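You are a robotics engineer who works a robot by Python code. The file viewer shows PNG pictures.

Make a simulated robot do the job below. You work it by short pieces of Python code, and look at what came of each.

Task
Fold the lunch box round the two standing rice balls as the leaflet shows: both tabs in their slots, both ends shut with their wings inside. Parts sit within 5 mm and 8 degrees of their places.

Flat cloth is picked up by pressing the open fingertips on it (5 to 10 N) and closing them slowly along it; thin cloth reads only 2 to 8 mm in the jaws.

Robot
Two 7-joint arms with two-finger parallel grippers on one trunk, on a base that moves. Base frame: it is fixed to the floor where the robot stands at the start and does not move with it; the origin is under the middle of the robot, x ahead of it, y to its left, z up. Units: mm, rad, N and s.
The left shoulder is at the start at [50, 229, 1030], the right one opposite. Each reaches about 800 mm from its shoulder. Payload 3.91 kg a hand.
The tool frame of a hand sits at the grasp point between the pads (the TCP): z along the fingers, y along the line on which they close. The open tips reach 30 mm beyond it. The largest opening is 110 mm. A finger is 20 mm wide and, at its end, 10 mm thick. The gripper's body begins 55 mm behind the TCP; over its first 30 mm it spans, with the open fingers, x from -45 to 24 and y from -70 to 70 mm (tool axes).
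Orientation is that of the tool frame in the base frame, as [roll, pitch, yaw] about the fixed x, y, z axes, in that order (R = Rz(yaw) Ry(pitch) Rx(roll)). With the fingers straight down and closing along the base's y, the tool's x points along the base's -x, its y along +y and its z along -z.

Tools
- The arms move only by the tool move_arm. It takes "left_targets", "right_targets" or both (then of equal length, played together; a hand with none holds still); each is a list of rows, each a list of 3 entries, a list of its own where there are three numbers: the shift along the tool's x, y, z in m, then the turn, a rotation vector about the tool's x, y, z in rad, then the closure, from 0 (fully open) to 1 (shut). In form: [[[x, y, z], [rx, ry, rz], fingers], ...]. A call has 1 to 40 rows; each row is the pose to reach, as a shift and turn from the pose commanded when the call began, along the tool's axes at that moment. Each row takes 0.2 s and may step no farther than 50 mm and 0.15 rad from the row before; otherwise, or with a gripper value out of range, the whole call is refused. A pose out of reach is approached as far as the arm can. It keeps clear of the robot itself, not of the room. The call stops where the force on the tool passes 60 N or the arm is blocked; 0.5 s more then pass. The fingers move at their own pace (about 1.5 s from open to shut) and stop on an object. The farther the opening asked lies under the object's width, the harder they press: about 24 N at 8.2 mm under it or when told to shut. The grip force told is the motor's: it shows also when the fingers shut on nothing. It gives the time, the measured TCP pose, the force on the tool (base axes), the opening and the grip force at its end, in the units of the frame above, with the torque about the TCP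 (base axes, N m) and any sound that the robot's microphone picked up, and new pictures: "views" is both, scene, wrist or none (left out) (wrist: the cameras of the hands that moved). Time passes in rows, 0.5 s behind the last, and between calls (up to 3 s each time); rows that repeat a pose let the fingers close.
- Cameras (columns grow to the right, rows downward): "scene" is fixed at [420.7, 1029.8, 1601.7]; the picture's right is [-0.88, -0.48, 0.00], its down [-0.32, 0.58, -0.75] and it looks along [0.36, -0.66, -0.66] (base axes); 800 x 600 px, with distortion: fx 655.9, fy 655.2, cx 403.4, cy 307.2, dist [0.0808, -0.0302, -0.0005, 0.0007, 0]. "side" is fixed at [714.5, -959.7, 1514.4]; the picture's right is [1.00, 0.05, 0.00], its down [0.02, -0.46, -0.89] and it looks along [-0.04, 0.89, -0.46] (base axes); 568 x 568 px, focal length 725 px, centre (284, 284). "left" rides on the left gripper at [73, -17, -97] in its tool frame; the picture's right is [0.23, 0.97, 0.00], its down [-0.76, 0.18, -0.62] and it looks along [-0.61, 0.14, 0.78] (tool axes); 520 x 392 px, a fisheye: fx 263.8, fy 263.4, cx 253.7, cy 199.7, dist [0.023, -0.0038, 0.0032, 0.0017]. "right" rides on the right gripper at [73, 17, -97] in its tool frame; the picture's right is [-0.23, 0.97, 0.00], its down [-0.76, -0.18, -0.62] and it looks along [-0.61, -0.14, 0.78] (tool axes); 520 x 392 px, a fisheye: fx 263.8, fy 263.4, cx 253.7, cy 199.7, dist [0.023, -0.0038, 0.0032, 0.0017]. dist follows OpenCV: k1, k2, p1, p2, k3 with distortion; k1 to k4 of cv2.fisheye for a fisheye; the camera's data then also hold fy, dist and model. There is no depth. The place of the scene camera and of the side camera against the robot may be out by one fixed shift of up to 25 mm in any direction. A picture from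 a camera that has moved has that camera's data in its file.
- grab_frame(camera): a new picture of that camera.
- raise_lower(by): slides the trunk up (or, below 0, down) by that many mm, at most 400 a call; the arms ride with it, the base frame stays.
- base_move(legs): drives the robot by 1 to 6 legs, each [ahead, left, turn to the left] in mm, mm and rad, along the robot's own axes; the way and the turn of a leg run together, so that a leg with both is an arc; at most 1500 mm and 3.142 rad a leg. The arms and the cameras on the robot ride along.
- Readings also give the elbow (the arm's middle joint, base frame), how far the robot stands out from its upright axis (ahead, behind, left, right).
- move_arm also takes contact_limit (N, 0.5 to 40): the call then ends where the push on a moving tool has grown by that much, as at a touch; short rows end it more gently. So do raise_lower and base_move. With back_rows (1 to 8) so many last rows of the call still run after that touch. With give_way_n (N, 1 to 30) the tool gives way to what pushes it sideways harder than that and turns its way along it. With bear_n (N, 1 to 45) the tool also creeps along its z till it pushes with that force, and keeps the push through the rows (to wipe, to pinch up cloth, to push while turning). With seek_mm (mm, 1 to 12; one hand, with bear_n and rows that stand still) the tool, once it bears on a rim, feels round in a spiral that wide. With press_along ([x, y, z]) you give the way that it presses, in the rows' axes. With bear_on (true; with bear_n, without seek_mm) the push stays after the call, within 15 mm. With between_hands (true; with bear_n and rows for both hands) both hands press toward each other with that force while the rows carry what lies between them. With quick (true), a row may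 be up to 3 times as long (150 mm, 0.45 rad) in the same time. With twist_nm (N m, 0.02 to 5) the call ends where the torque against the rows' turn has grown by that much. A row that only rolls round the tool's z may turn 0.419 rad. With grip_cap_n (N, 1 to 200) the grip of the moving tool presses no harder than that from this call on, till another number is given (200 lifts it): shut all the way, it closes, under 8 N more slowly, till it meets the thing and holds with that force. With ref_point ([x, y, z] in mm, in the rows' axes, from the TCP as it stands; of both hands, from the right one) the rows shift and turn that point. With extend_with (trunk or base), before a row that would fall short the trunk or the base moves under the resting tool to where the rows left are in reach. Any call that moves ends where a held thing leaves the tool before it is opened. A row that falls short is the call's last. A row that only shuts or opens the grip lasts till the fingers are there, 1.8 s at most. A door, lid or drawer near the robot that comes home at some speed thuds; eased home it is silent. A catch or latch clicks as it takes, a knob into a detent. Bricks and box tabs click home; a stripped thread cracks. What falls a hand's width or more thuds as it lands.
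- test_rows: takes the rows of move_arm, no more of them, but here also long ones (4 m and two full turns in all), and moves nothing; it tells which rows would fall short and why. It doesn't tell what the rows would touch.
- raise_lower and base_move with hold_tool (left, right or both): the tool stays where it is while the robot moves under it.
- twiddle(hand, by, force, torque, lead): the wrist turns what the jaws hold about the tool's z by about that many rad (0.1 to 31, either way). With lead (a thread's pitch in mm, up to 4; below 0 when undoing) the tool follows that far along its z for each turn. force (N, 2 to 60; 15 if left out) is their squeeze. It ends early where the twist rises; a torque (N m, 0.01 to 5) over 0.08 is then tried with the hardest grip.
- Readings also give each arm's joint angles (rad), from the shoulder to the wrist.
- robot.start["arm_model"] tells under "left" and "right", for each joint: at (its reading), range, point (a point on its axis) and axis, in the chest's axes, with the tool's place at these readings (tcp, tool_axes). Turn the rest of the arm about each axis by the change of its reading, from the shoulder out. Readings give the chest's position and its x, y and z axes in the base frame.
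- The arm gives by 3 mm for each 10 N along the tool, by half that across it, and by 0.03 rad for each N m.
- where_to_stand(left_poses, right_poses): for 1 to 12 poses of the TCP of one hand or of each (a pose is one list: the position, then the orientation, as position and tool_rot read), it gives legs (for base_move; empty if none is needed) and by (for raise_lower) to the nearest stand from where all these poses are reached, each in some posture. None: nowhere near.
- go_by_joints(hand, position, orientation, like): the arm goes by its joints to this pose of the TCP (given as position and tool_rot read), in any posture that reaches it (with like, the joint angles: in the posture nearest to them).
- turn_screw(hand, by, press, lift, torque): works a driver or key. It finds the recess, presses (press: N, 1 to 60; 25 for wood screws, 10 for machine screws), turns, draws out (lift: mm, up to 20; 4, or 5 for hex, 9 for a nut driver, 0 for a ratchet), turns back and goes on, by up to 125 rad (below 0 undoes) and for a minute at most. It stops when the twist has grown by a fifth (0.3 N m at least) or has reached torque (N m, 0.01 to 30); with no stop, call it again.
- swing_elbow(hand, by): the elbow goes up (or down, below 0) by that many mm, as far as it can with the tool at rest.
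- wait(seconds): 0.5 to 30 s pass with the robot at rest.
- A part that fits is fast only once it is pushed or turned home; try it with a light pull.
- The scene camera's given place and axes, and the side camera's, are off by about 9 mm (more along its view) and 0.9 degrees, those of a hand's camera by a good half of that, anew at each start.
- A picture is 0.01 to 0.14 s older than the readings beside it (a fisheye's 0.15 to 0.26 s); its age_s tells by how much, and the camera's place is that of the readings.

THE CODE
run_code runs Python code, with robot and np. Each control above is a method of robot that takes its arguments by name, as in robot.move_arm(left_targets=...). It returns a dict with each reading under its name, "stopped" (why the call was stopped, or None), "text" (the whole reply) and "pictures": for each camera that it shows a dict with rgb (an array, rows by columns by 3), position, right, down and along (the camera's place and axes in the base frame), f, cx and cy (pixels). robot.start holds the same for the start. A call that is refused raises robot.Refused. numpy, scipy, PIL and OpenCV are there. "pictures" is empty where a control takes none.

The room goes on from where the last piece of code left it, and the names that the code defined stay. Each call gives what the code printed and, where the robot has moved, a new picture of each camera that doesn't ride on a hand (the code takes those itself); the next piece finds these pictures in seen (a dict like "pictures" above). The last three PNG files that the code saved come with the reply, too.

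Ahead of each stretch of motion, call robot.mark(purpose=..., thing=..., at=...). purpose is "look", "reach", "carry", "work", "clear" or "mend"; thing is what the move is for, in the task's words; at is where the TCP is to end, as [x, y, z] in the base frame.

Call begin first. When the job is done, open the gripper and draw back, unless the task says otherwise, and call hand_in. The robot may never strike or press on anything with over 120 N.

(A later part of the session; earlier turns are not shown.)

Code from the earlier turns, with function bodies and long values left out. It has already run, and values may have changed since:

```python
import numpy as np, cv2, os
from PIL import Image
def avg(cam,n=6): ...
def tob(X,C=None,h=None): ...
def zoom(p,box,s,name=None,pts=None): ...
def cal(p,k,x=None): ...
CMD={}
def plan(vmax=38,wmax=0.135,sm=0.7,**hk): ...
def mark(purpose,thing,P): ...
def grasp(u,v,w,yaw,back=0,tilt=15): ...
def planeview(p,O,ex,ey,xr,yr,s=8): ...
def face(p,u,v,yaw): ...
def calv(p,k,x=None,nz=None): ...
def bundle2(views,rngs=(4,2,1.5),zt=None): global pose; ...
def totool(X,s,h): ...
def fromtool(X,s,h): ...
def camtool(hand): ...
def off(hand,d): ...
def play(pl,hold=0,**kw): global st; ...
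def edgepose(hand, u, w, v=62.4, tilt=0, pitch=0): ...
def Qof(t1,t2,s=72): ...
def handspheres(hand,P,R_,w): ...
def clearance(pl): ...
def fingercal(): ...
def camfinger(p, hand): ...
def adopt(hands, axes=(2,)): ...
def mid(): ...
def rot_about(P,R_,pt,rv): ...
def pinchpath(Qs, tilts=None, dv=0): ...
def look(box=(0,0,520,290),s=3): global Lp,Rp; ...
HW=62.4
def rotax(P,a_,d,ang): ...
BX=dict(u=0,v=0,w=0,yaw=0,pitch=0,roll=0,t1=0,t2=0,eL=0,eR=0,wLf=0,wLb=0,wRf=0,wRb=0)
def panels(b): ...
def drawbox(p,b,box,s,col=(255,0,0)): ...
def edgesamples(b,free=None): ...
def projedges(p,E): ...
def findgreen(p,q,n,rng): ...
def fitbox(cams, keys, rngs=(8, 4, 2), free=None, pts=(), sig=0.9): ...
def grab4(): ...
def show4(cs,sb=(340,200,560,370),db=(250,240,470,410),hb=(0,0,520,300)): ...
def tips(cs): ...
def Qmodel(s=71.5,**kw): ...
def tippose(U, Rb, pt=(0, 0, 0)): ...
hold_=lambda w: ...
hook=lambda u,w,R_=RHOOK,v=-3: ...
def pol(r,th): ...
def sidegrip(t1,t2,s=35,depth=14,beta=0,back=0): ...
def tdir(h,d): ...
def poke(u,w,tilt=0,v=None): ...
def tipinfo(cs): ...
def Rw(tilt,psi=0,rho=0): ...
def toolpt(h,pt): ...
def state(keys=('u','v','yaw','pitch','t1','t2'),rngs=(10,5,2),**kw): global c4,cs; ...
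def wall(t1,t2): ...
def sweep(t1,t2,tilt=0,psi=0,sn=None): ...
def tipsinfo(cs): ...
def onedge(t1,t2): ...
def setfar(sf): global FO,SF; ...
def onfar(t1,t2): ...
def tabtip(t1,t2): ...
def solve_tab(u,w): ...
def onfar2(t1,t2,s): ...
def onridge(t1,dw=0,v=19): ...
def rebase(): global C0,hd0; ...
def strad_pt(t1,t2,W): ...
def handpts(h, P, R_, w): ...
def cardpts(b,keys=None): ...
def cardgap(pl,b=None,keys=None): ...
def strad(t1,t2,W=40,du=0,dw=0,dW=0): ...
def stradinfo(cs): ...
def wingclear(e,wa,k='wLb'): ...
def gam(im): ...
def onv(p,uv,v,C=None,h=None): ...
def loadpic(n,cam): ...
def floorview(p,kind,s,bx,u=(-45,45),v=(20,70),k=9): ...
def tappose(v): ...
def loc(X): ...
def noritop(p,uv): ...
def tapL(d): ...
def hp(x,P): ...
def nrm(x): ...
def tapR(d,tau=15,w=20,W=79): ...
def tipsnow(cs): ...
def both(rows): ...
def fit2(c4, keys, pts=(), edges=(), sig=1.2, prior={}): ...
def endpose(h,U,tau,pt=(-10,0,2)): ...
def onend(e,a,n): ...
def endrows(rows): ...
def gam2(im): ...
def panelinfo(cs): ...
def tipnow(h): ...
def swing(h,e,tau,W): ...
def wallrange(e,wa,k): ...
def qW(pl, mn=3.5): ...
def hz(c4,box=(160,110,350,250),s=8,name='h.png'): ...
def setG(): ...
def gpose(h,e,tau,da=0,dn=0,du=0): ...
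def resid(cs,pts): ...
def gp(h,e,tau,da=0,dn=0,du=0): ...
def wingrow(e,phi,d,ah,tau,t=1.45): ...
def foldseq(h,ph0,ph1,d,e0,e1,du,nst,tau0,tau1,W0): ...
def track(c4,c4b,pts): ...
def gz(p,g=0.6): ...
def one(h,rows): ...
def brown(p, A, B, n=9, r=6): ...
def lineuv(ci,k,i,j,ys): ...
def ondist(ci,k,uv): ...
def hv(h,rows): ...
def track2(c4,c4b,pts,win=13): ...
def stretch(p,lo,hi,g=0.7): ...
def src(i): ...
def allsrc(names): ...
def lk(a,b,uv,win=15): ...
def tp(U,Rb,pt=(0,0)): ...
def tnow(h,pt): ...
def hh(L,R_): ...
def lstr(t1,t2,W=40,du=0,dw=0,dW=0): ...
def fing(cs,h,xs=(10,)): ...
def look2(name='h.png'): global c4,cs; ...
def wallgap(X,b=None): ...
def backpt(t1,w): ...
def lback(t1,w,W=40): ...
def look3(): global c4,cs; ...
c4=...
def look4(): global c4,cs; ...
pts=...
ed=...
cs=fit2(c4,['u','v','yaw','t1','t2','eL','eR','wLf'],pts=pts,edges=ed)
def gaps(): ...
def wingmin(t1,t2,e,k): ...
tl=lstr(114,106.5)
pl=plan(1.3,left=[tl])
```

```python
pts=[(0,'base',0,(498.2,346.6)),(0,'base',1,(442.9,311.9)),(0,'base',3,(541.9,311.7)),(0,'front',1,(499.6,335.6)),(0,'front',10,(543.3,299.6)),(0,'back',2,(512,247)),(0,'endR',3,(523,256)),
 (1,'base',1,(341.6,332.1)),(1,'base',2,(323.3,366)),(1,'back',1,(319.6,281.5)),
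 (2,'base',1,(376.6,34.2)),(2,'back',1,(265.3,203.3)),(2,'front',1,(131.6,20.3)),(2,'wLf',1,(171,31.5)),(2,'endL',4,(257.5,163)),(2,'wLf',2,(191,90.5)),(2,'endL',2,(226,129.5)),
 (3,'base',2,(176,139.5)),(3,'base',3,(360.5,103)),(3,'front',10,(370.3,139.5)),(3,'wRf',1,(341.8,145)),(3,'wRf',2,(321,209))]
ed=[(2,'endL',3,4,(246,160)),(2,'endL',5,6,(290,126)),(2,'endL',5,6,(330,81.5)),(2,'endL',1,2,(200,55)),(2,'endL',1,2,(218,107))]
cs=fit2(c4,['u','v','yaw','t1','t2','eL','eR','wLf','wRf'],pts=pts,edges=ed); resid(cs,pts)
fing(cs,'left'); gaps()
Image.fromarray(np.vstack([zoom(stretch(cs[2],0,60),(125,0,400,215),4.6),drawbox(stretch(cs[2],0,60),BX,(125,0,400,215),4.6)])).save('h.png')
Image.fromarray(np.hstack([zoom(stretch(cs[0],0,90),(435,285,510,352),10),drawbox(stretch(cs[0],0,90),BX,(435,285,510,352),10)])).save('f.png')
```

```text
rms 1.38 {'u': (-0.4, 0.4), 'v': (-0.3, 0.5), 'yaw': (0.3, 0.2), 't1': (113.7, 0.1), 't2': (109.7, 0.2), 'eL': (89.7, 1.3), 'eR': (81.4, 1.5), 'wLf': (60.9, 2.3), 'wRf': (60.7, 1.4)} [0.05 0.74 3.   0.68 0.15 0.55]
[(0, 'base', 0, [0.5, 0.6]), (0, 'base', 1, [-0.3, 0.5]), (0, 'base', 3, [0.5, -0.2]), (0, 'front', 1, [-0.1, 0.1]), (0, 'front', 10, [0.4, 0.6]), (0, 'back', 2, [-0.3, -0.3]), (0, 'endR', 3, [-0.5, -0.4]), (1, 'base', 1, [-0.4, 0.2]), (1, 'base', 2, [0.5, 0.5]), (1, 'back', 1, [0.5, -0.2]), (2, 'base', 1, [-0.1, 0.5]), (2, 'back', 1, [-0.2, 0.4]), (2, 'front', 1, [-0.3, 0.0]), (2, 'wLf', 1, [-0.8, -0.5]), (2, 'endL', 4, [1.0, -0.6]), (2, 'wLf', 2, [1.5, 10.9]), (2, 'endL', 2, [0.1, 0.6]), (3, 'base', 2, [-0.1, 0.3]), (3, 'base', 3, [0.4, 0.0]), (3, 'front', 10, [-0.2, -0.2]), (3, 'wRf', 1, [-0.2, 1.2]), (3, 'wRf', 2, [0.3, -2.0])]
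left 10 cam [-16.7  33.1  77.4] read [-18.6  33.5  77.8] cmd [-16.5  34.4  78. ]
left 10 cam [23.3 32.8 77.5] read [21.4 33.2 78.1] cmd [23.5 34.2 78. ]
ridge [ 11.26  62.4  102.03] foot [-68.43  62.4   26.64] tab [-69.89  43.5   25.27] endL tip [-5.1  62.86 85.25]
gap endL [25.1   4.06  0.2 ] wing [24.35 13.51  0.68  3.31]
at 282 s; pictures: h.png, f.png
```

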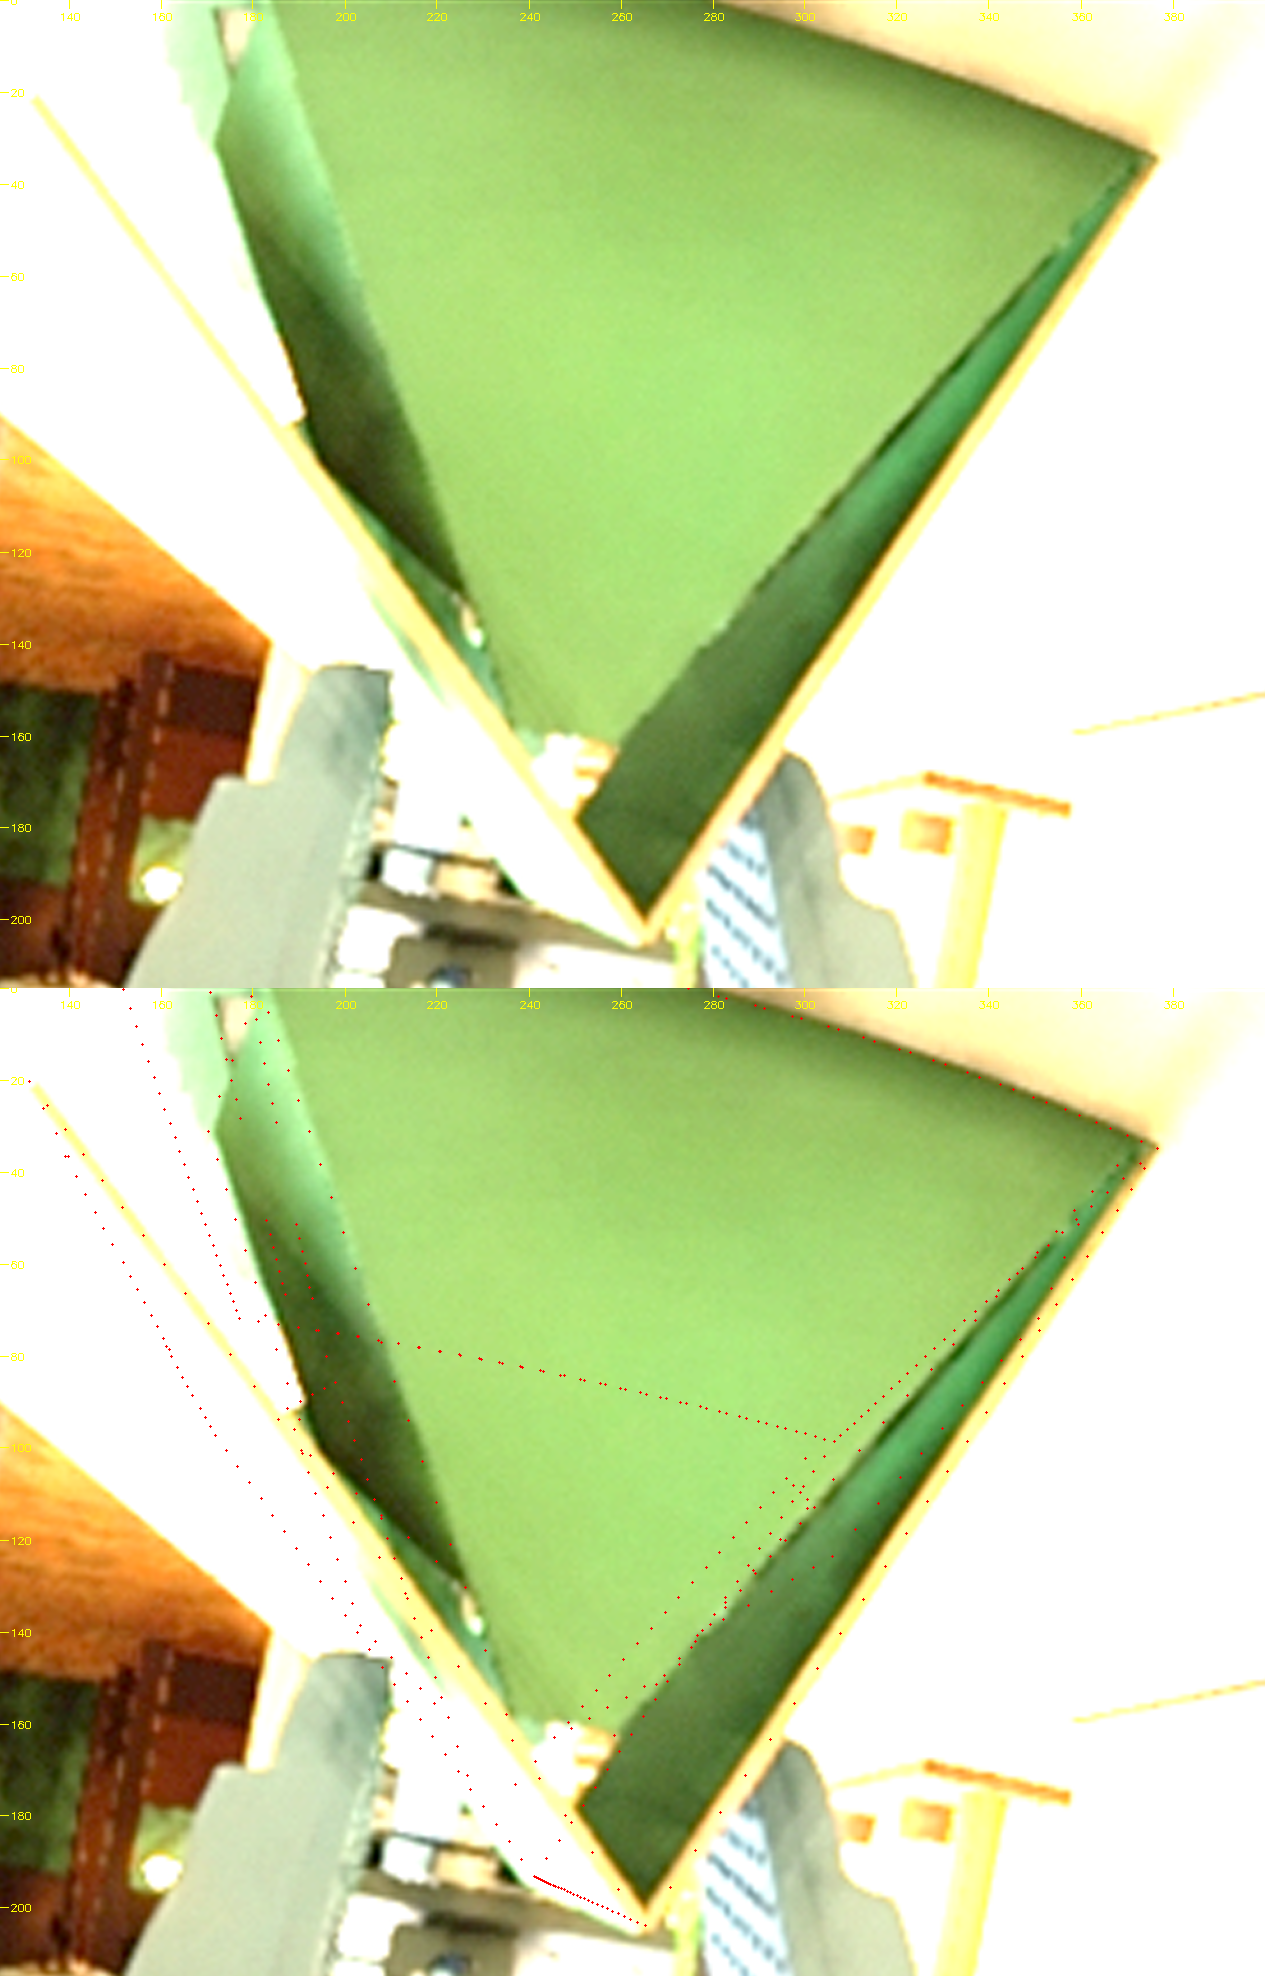

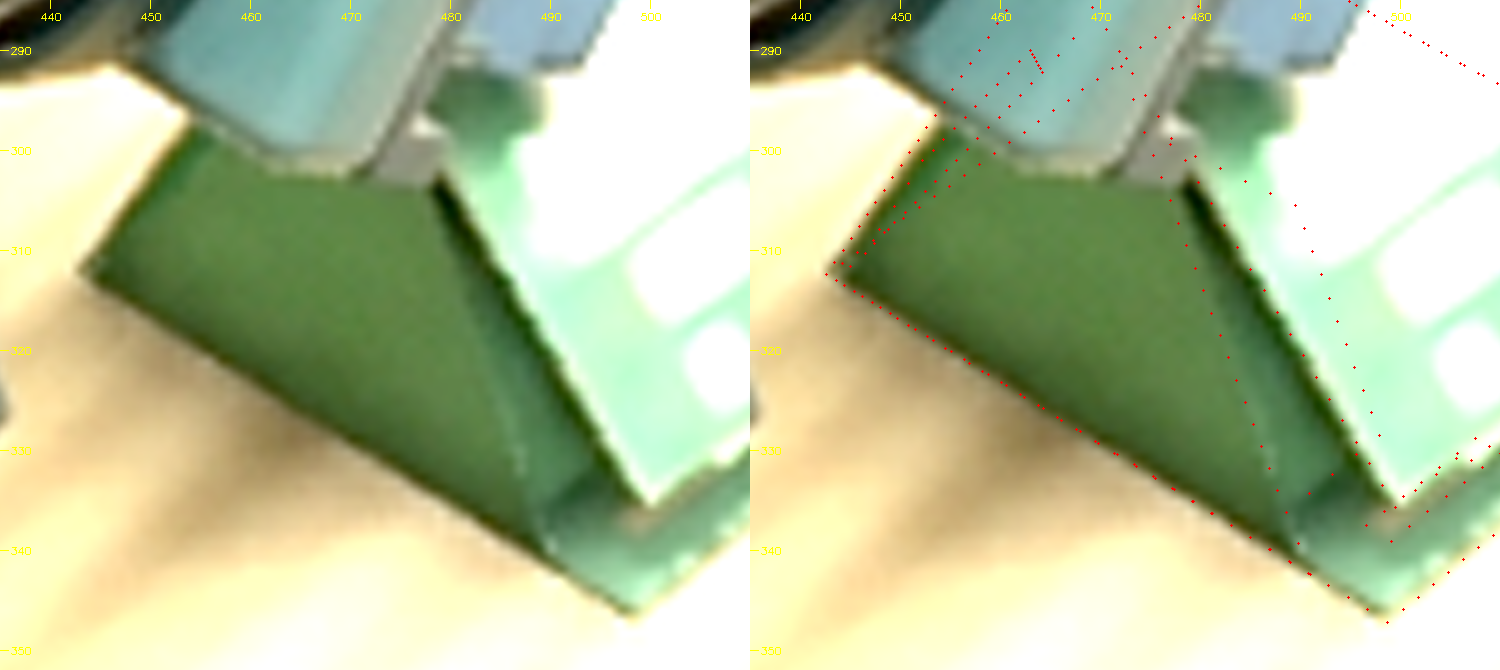

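```python
BX.update(u=0.,v=0.,yaw=0.)
tl=lstr(111.5,103.5); print(tob(tl[0])-tob(CMD['left'][0]))
pl=plan(1.5,left=[tl])
play(pl,hold=3)
look4()
```

```text
[2.15 0.   4.6 ]
t=284.3 stopped=None
 left: box [  2.4   51.2  105.69] err [-2.67 -1.19 -0.6 ] rot [-0.49 -0.26  0.21] F [ 0.1   0.03 -0.2 ] w 40.0 g 0.4 q [ 1.77  0.81 -1.88  1.86 -0.73  0.65  2.16]
 # left_mean force: [-0.09, -0.01, 0.41]
 # right_mean force: [0.14, -0.12, -0.12]
 # left joints allow a turn about the tool's z of: [5.411, -1.745]
at 284 s; pictures: scene, side, f.png, h.png
```

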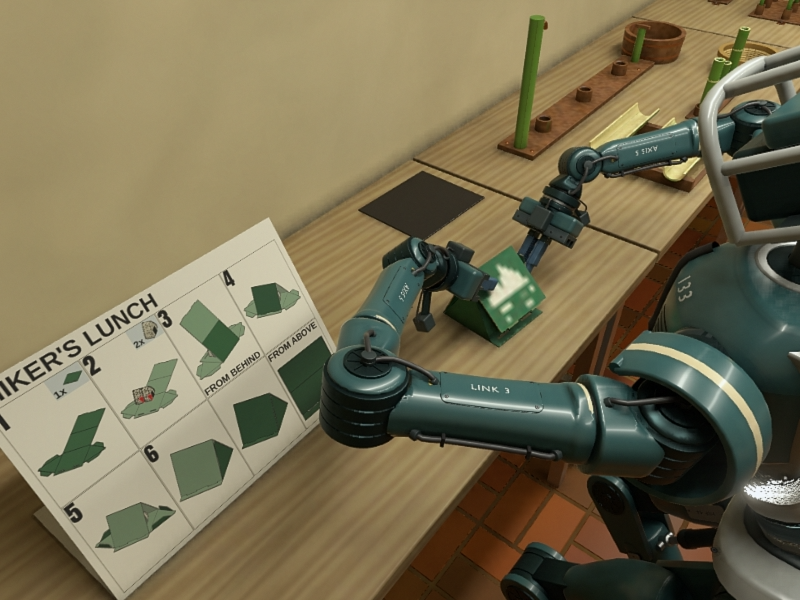

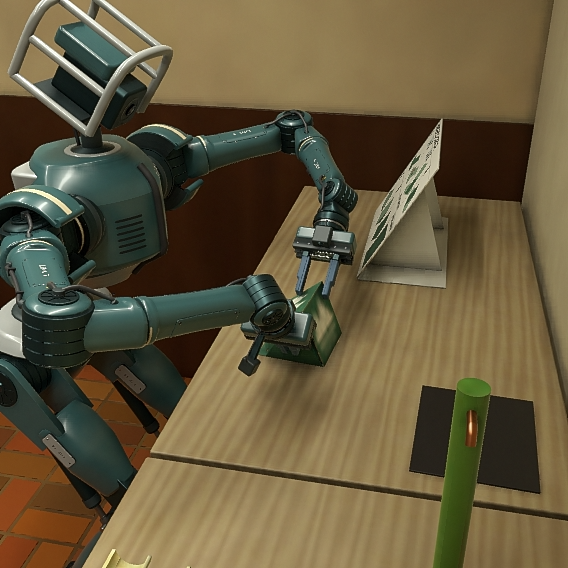

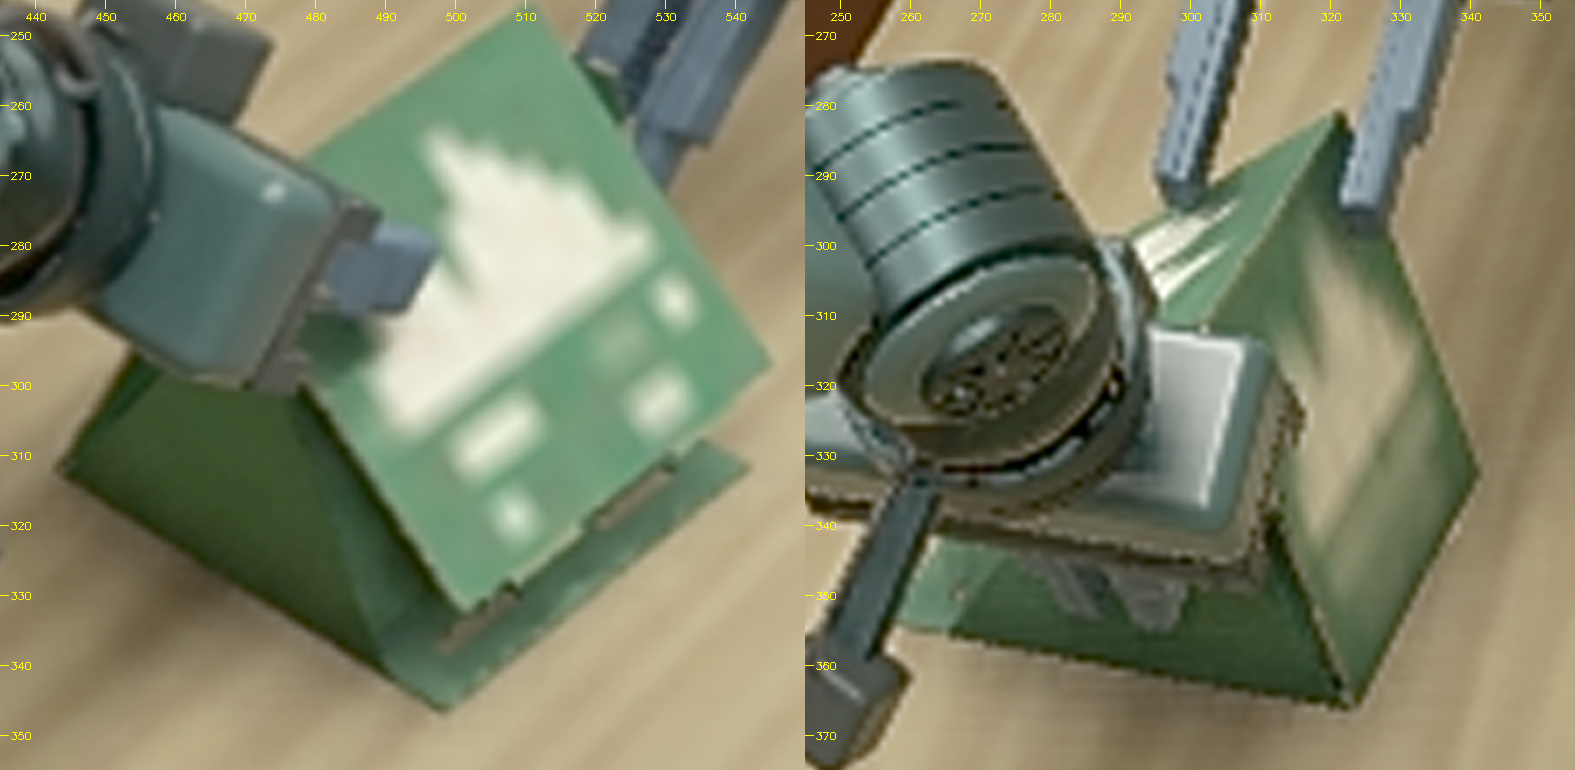

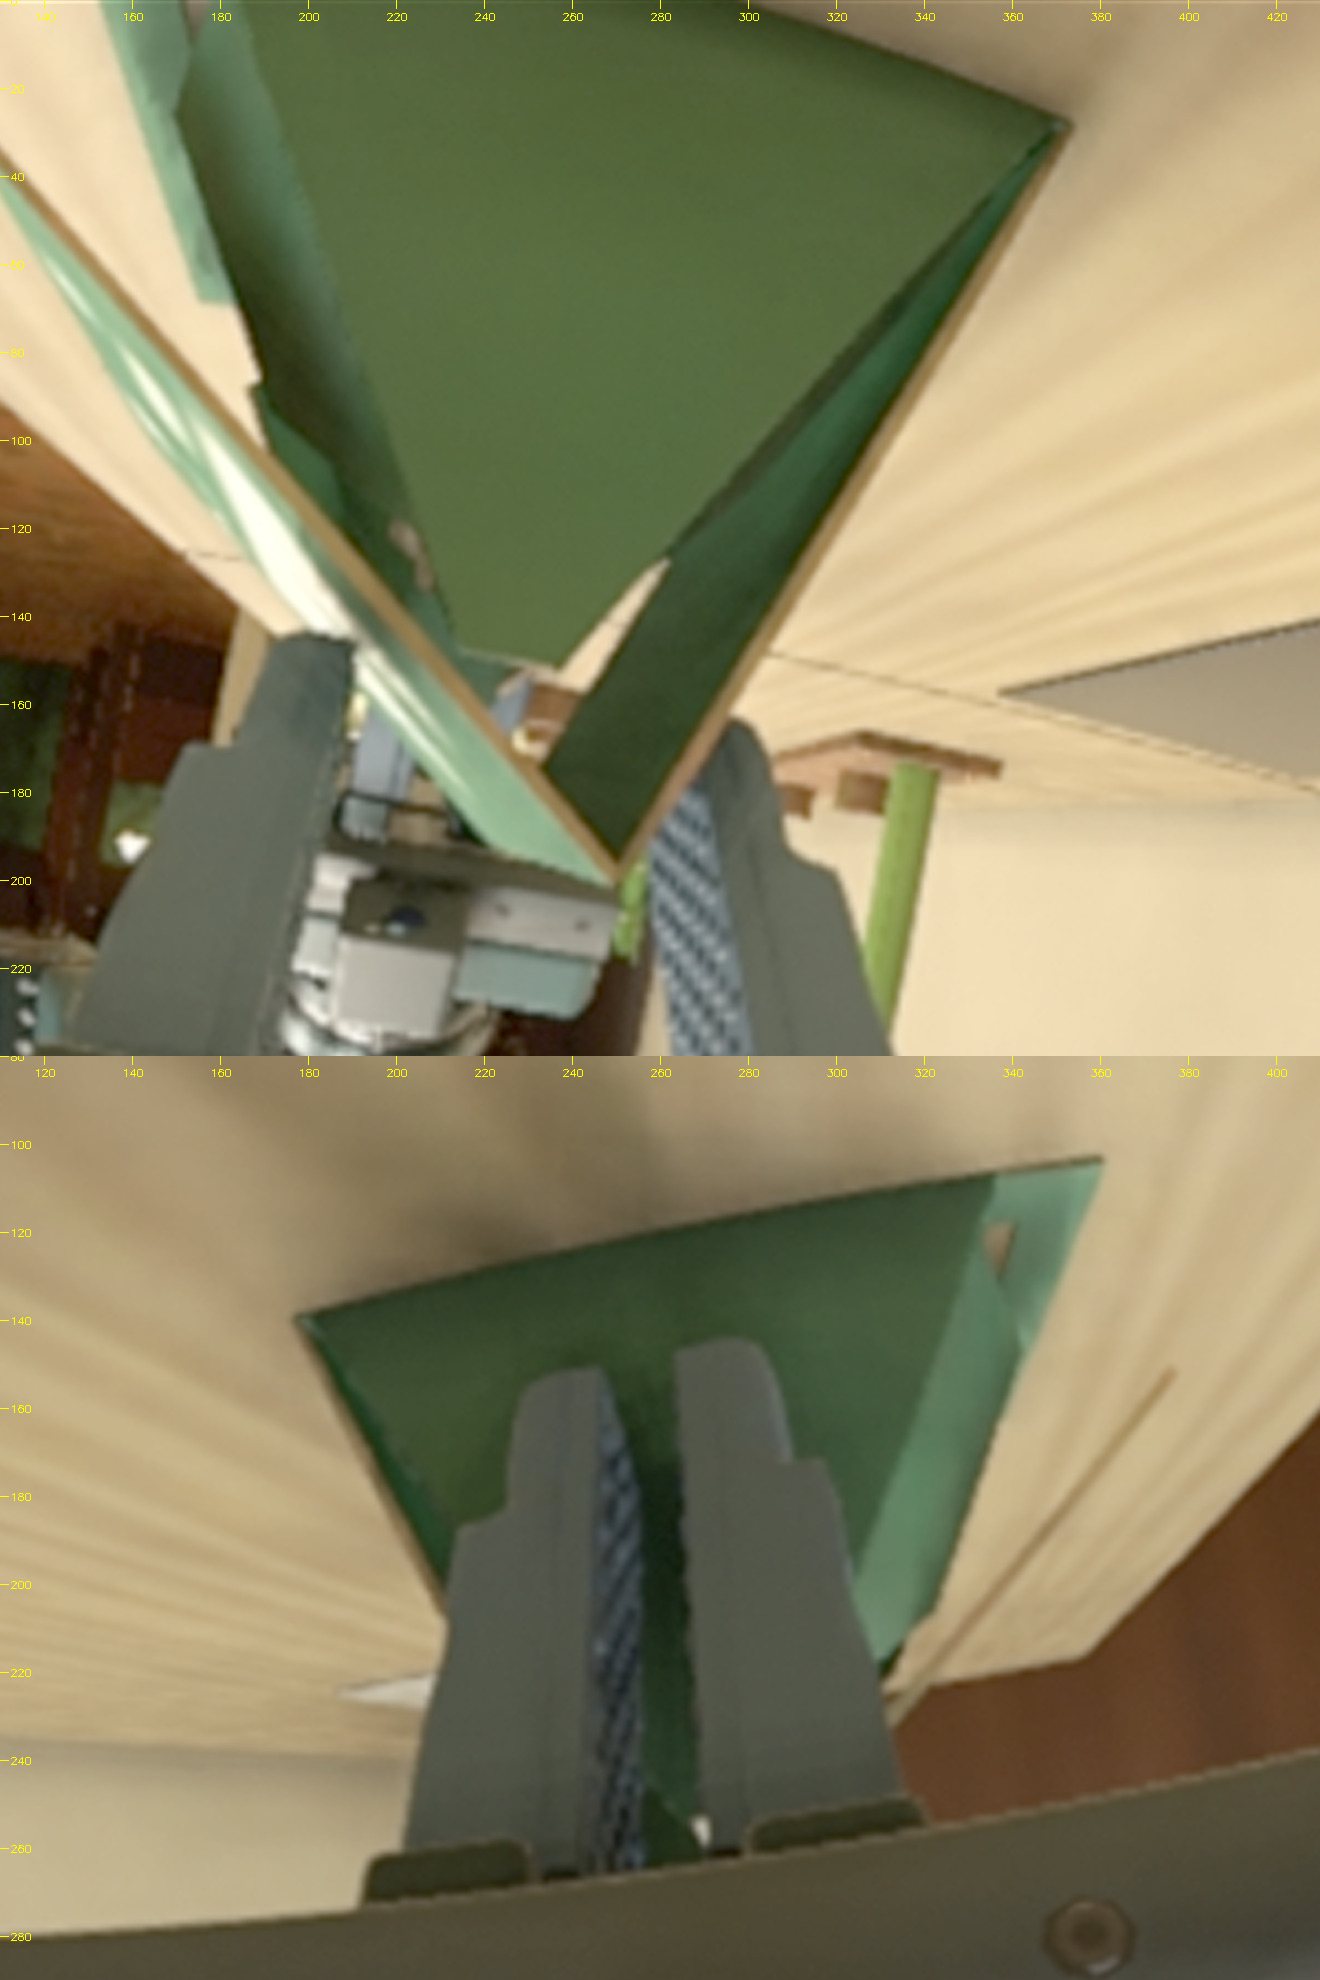

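```python
c4=[('scene',calv(avg('scene',6),'scene')),('side',calv(avg('side',6),'side')),('left',cal(avg('left',10),'left')),('right',cal(avg('right',10),'right'))]
pts=[(0,'base',0,(498.2,346.6)),(0,'base',1,(442.9,311.9)),(0,'base',3,(541.9,311.7)),(0,'front',1,(501.5,332.6)),(0,'front',10,(545.2,296.8)),(0,'endR',3,(522.8,256)),
 (1,'base',1,(341.6,332.1)),(1,'base',2,(323.3,366)),(1,'back',1,(321.3,281)),
 (2,'base',1,(373.4,28.2)),(2,'back',1,(270.3,198.5)),(2,'wLf',1,(170,26)),(2,'endL',4,(257,151.8)),(2,'endL',3,(234.5,147.5)),(2,'endL',5,(281.5,126)),
 (3,'base',2,(176.3,139.5)),(3,'base',3,(360.5,103)),(3,'front',10,(376.5,151)),(3,'wRf',1,(342.3,146)),(3,'wRf',2,(322.5,206))]
ed=[(2,'endL',1,2,(200,55)),(2,'endL',1,2,(218,107)),(2,'front',0,1,(140,45.5))]
cs=fit2(c4,['u','v','yaw','t1','t2','eL','eR','wLf','wRf'],pts=pts,edges=ed); resid(cs,pts)
fing(cs,'left'); panelinfo(cs); gaps()
b0={**BX,'u':0,'v':0,'yaw':0}; print(panels(b0)['wLf'],panels(b0)['wRf'])
Image.fromarray(np.hstack([zoom(stretch(cs[2],0,90),(165,70,290,185),7),drawbox(stretch(cs[2],0,90),BX,(165,70,290,185),7)])).save('h.png')
Image.fromarray(np.hstack([zoom(stretch(cs[0],0,90),(435,285,510,352),10),drawbox(stretch(cs[0],0,90),BX,(435,285,510,352),10)])).save('f.png')
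```

```text
rms 1.0 {'u': (-0.4, 0.5), 'v': (-0.4, 0.6), 'yaw': (0.3, 0.2), 't1': (111.8, 0.2), 't2': (107.3, 0.3), 'eL': (87.5, 1.0), 'eR': (81.2, 1.1), 'wLf': (63.5, 1.5), 'wRf': (58.9, 1.3)} [ 0.95  0.68  2.94  0.41  0.47 -0.19]
[(0, 'base', 0, [0.5, 0.6]), (0, 'base', 1, [-0.2, 0.5]), (0, 'base', 3, [0.5, -0.1]), (0, 'front', 1, [-0.5, 0.3]), (0, 'front', 10, [0.2, 0.6]), (0, 'endR', 3, [-0.1, -0.5]), (1, 'base', 1, [-0.4, 0.2]), (1, 'base', 2, [0.5, 0.5]), (1, 'back', 1, [0.5, -0.1]), (2, 'base', 1, [-0.2, 0.1]), (2, 'back', 1, [0.1, 0.1]), (2, 'wLf', 1, [-0.0, -0.1]), (2, 'endL', 4, [0.7, -0.1]), (2, 'endL', 3, [-1.0, -0.6]), (2, 'endL', 5, [-5.8, 3.8]), (3, 'base', 2, [0.1, 0.2]), (3, 'base', 3, [0.2, -0.0]), (3, 'front', 10, [-0.2, -1.1]), (3, 'wRf', 1, [0.1, -0.0]), (3, 'wRf', 2, [-0.2, 0.5])]
left 10 cam [-15.1  33.4  81.1] read [-16.7  33.1  81.9] cmd [-14.3  34.4  82.6]
left 10 cam [24.9 33.1 81.4] read [23.3 33.  82.2] cmd [25.7 34.2 82.6]
left cam [ 4.75 21.56 97.5 ] a 94.9 n 45.0
left read [ 3.15 21.35 98.28] a 95.7 n 45.2
left cmd [ 5.6  22.57 98.74] a 96.2 n 44.0
right cam [  0.58 -69.58  42.1 ] a 42.0 n -0.8
right read [ -0.58 -71.63  41.61] a 41.8 n -2.9
right cmd [  0.02 -70.86  41.92] a 42.0 n -2.1
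ridge [ 14.65  62.4  103.45] foot [-70.53  62.4   34.32] tab [-72.08  43.5   33.06] endL tip [-5.1  66.06 85.17]
gap endL [31.95  5.74  1.  ] wing [31.2  20.43  4.45  4.99]
[[-47.2   62.85  11.14]
 [-51.9   45.77  21.2 ]
 [-29.88  47.4   59.66]
 [-11.    65.58  74.28]] [[-47.2  -63.99  11.03]
 [-53.11 -48.98  23.47]
 [-31.09 -54.81  61.51]
 [-11.   -73.63  73.49]]
at 284 s; pictures: h.png, f.png
```

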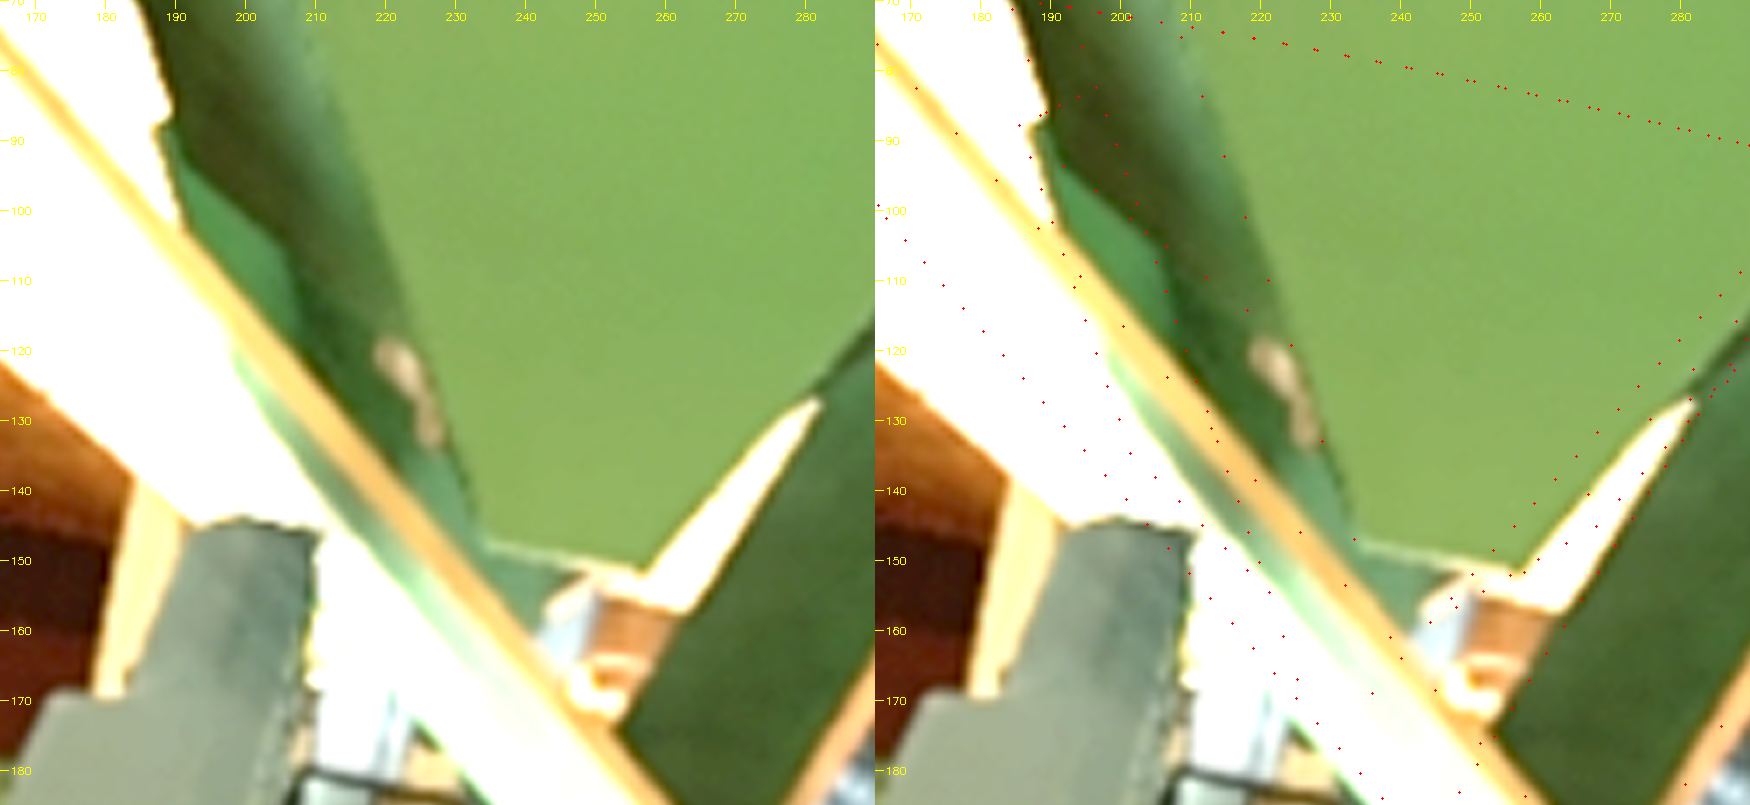

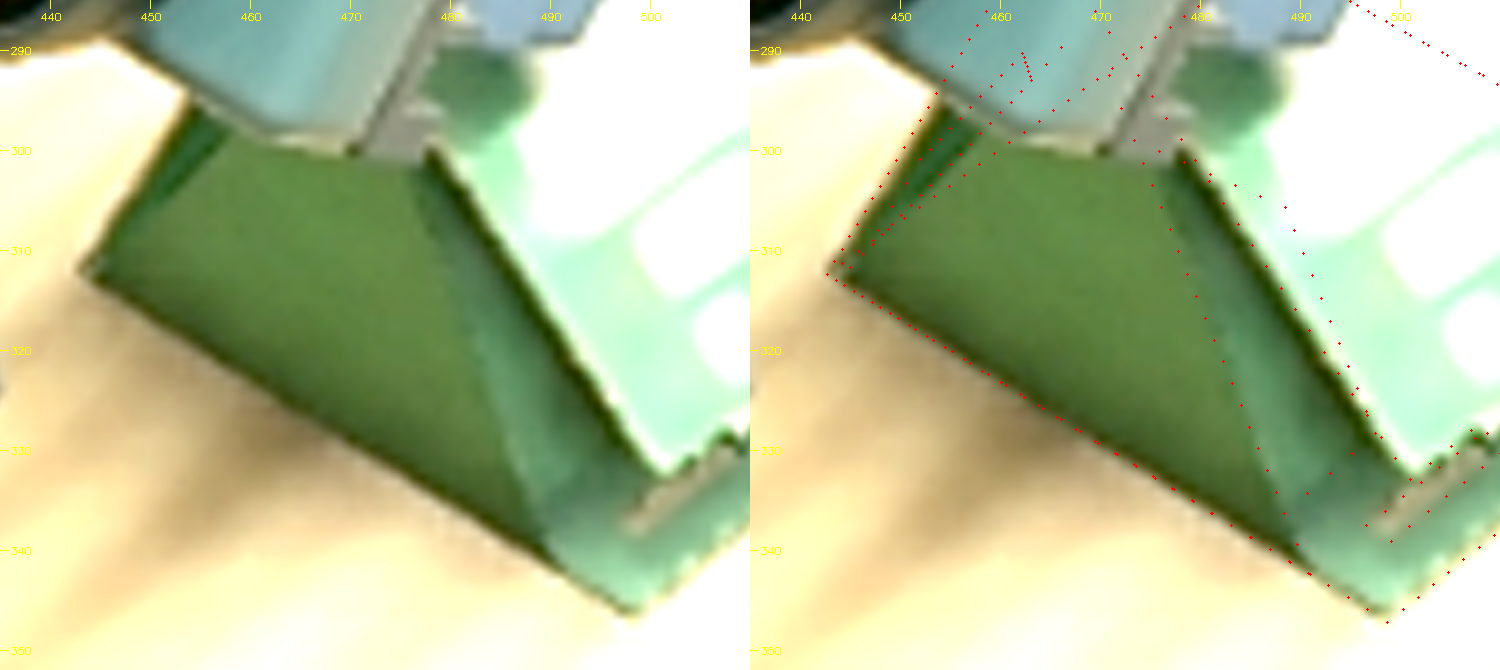

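```python
BX.update(u=0.,v=0.,yaw=0.)
for t in ((114,109),(116,112),(118,115.5),(118.7,117),(119.3,118.5),(119.7,119.5),(120,120)): print(t,tabtip(*t).round(1),strad_pt(*t,40)[0].round(1))
DL=np.array([0.6,0,0])
pl=plan(2.4,left=[lstr(114,108.5),lstr(116,112),(*lstr(118,115.5),0.7)])
mark('mend','roof of the lunch box, tabs toward their slots',pl['left'][-1][0])
play(pl,hold=3)
look4()
```

```text
(114, 109) [-71.   25.6] [ 2.7  0.  76.7]
(116, 112) [-67.5  17.1] [ 1.5  0.  72.7]
(118, 115.5) [-62.7   8.6] [ 0.6  0.  68.4]
(118.7, 117) [-60.4   5.5] [ 0.5  0.  66.7]
(119.3, 118.5) [-57.9   2.7] [ 0.5  0.  65.1]
(119.7, 119.5) [-56.3   0.9] [ 0.5  0.  64. ]
(120, 120) [-55.5  -0.2] [ 0.4  0.  63.4]
t=287.0 stopped=None
 left: box [-0.25 52.11 91.59] err [-1.46 -0.28 -0.49] rot [-0.24 -0.26  0.14] F [-1.59 -0.25  2.5 ] w 40.0 g 0.8 q [ 1.75  0.81 -1.89  1.87 -0.74  0.63  2.15]
 # left_mean force: [-1.36, -0.06, 2.34]
 # right_mean force: [-0.4, 0.27, 0.11]
 # left joints allow a turn about the tool's z of: [5.411, -1.745]
at 287 s; pictures: scene, side, f.png, h.png
```

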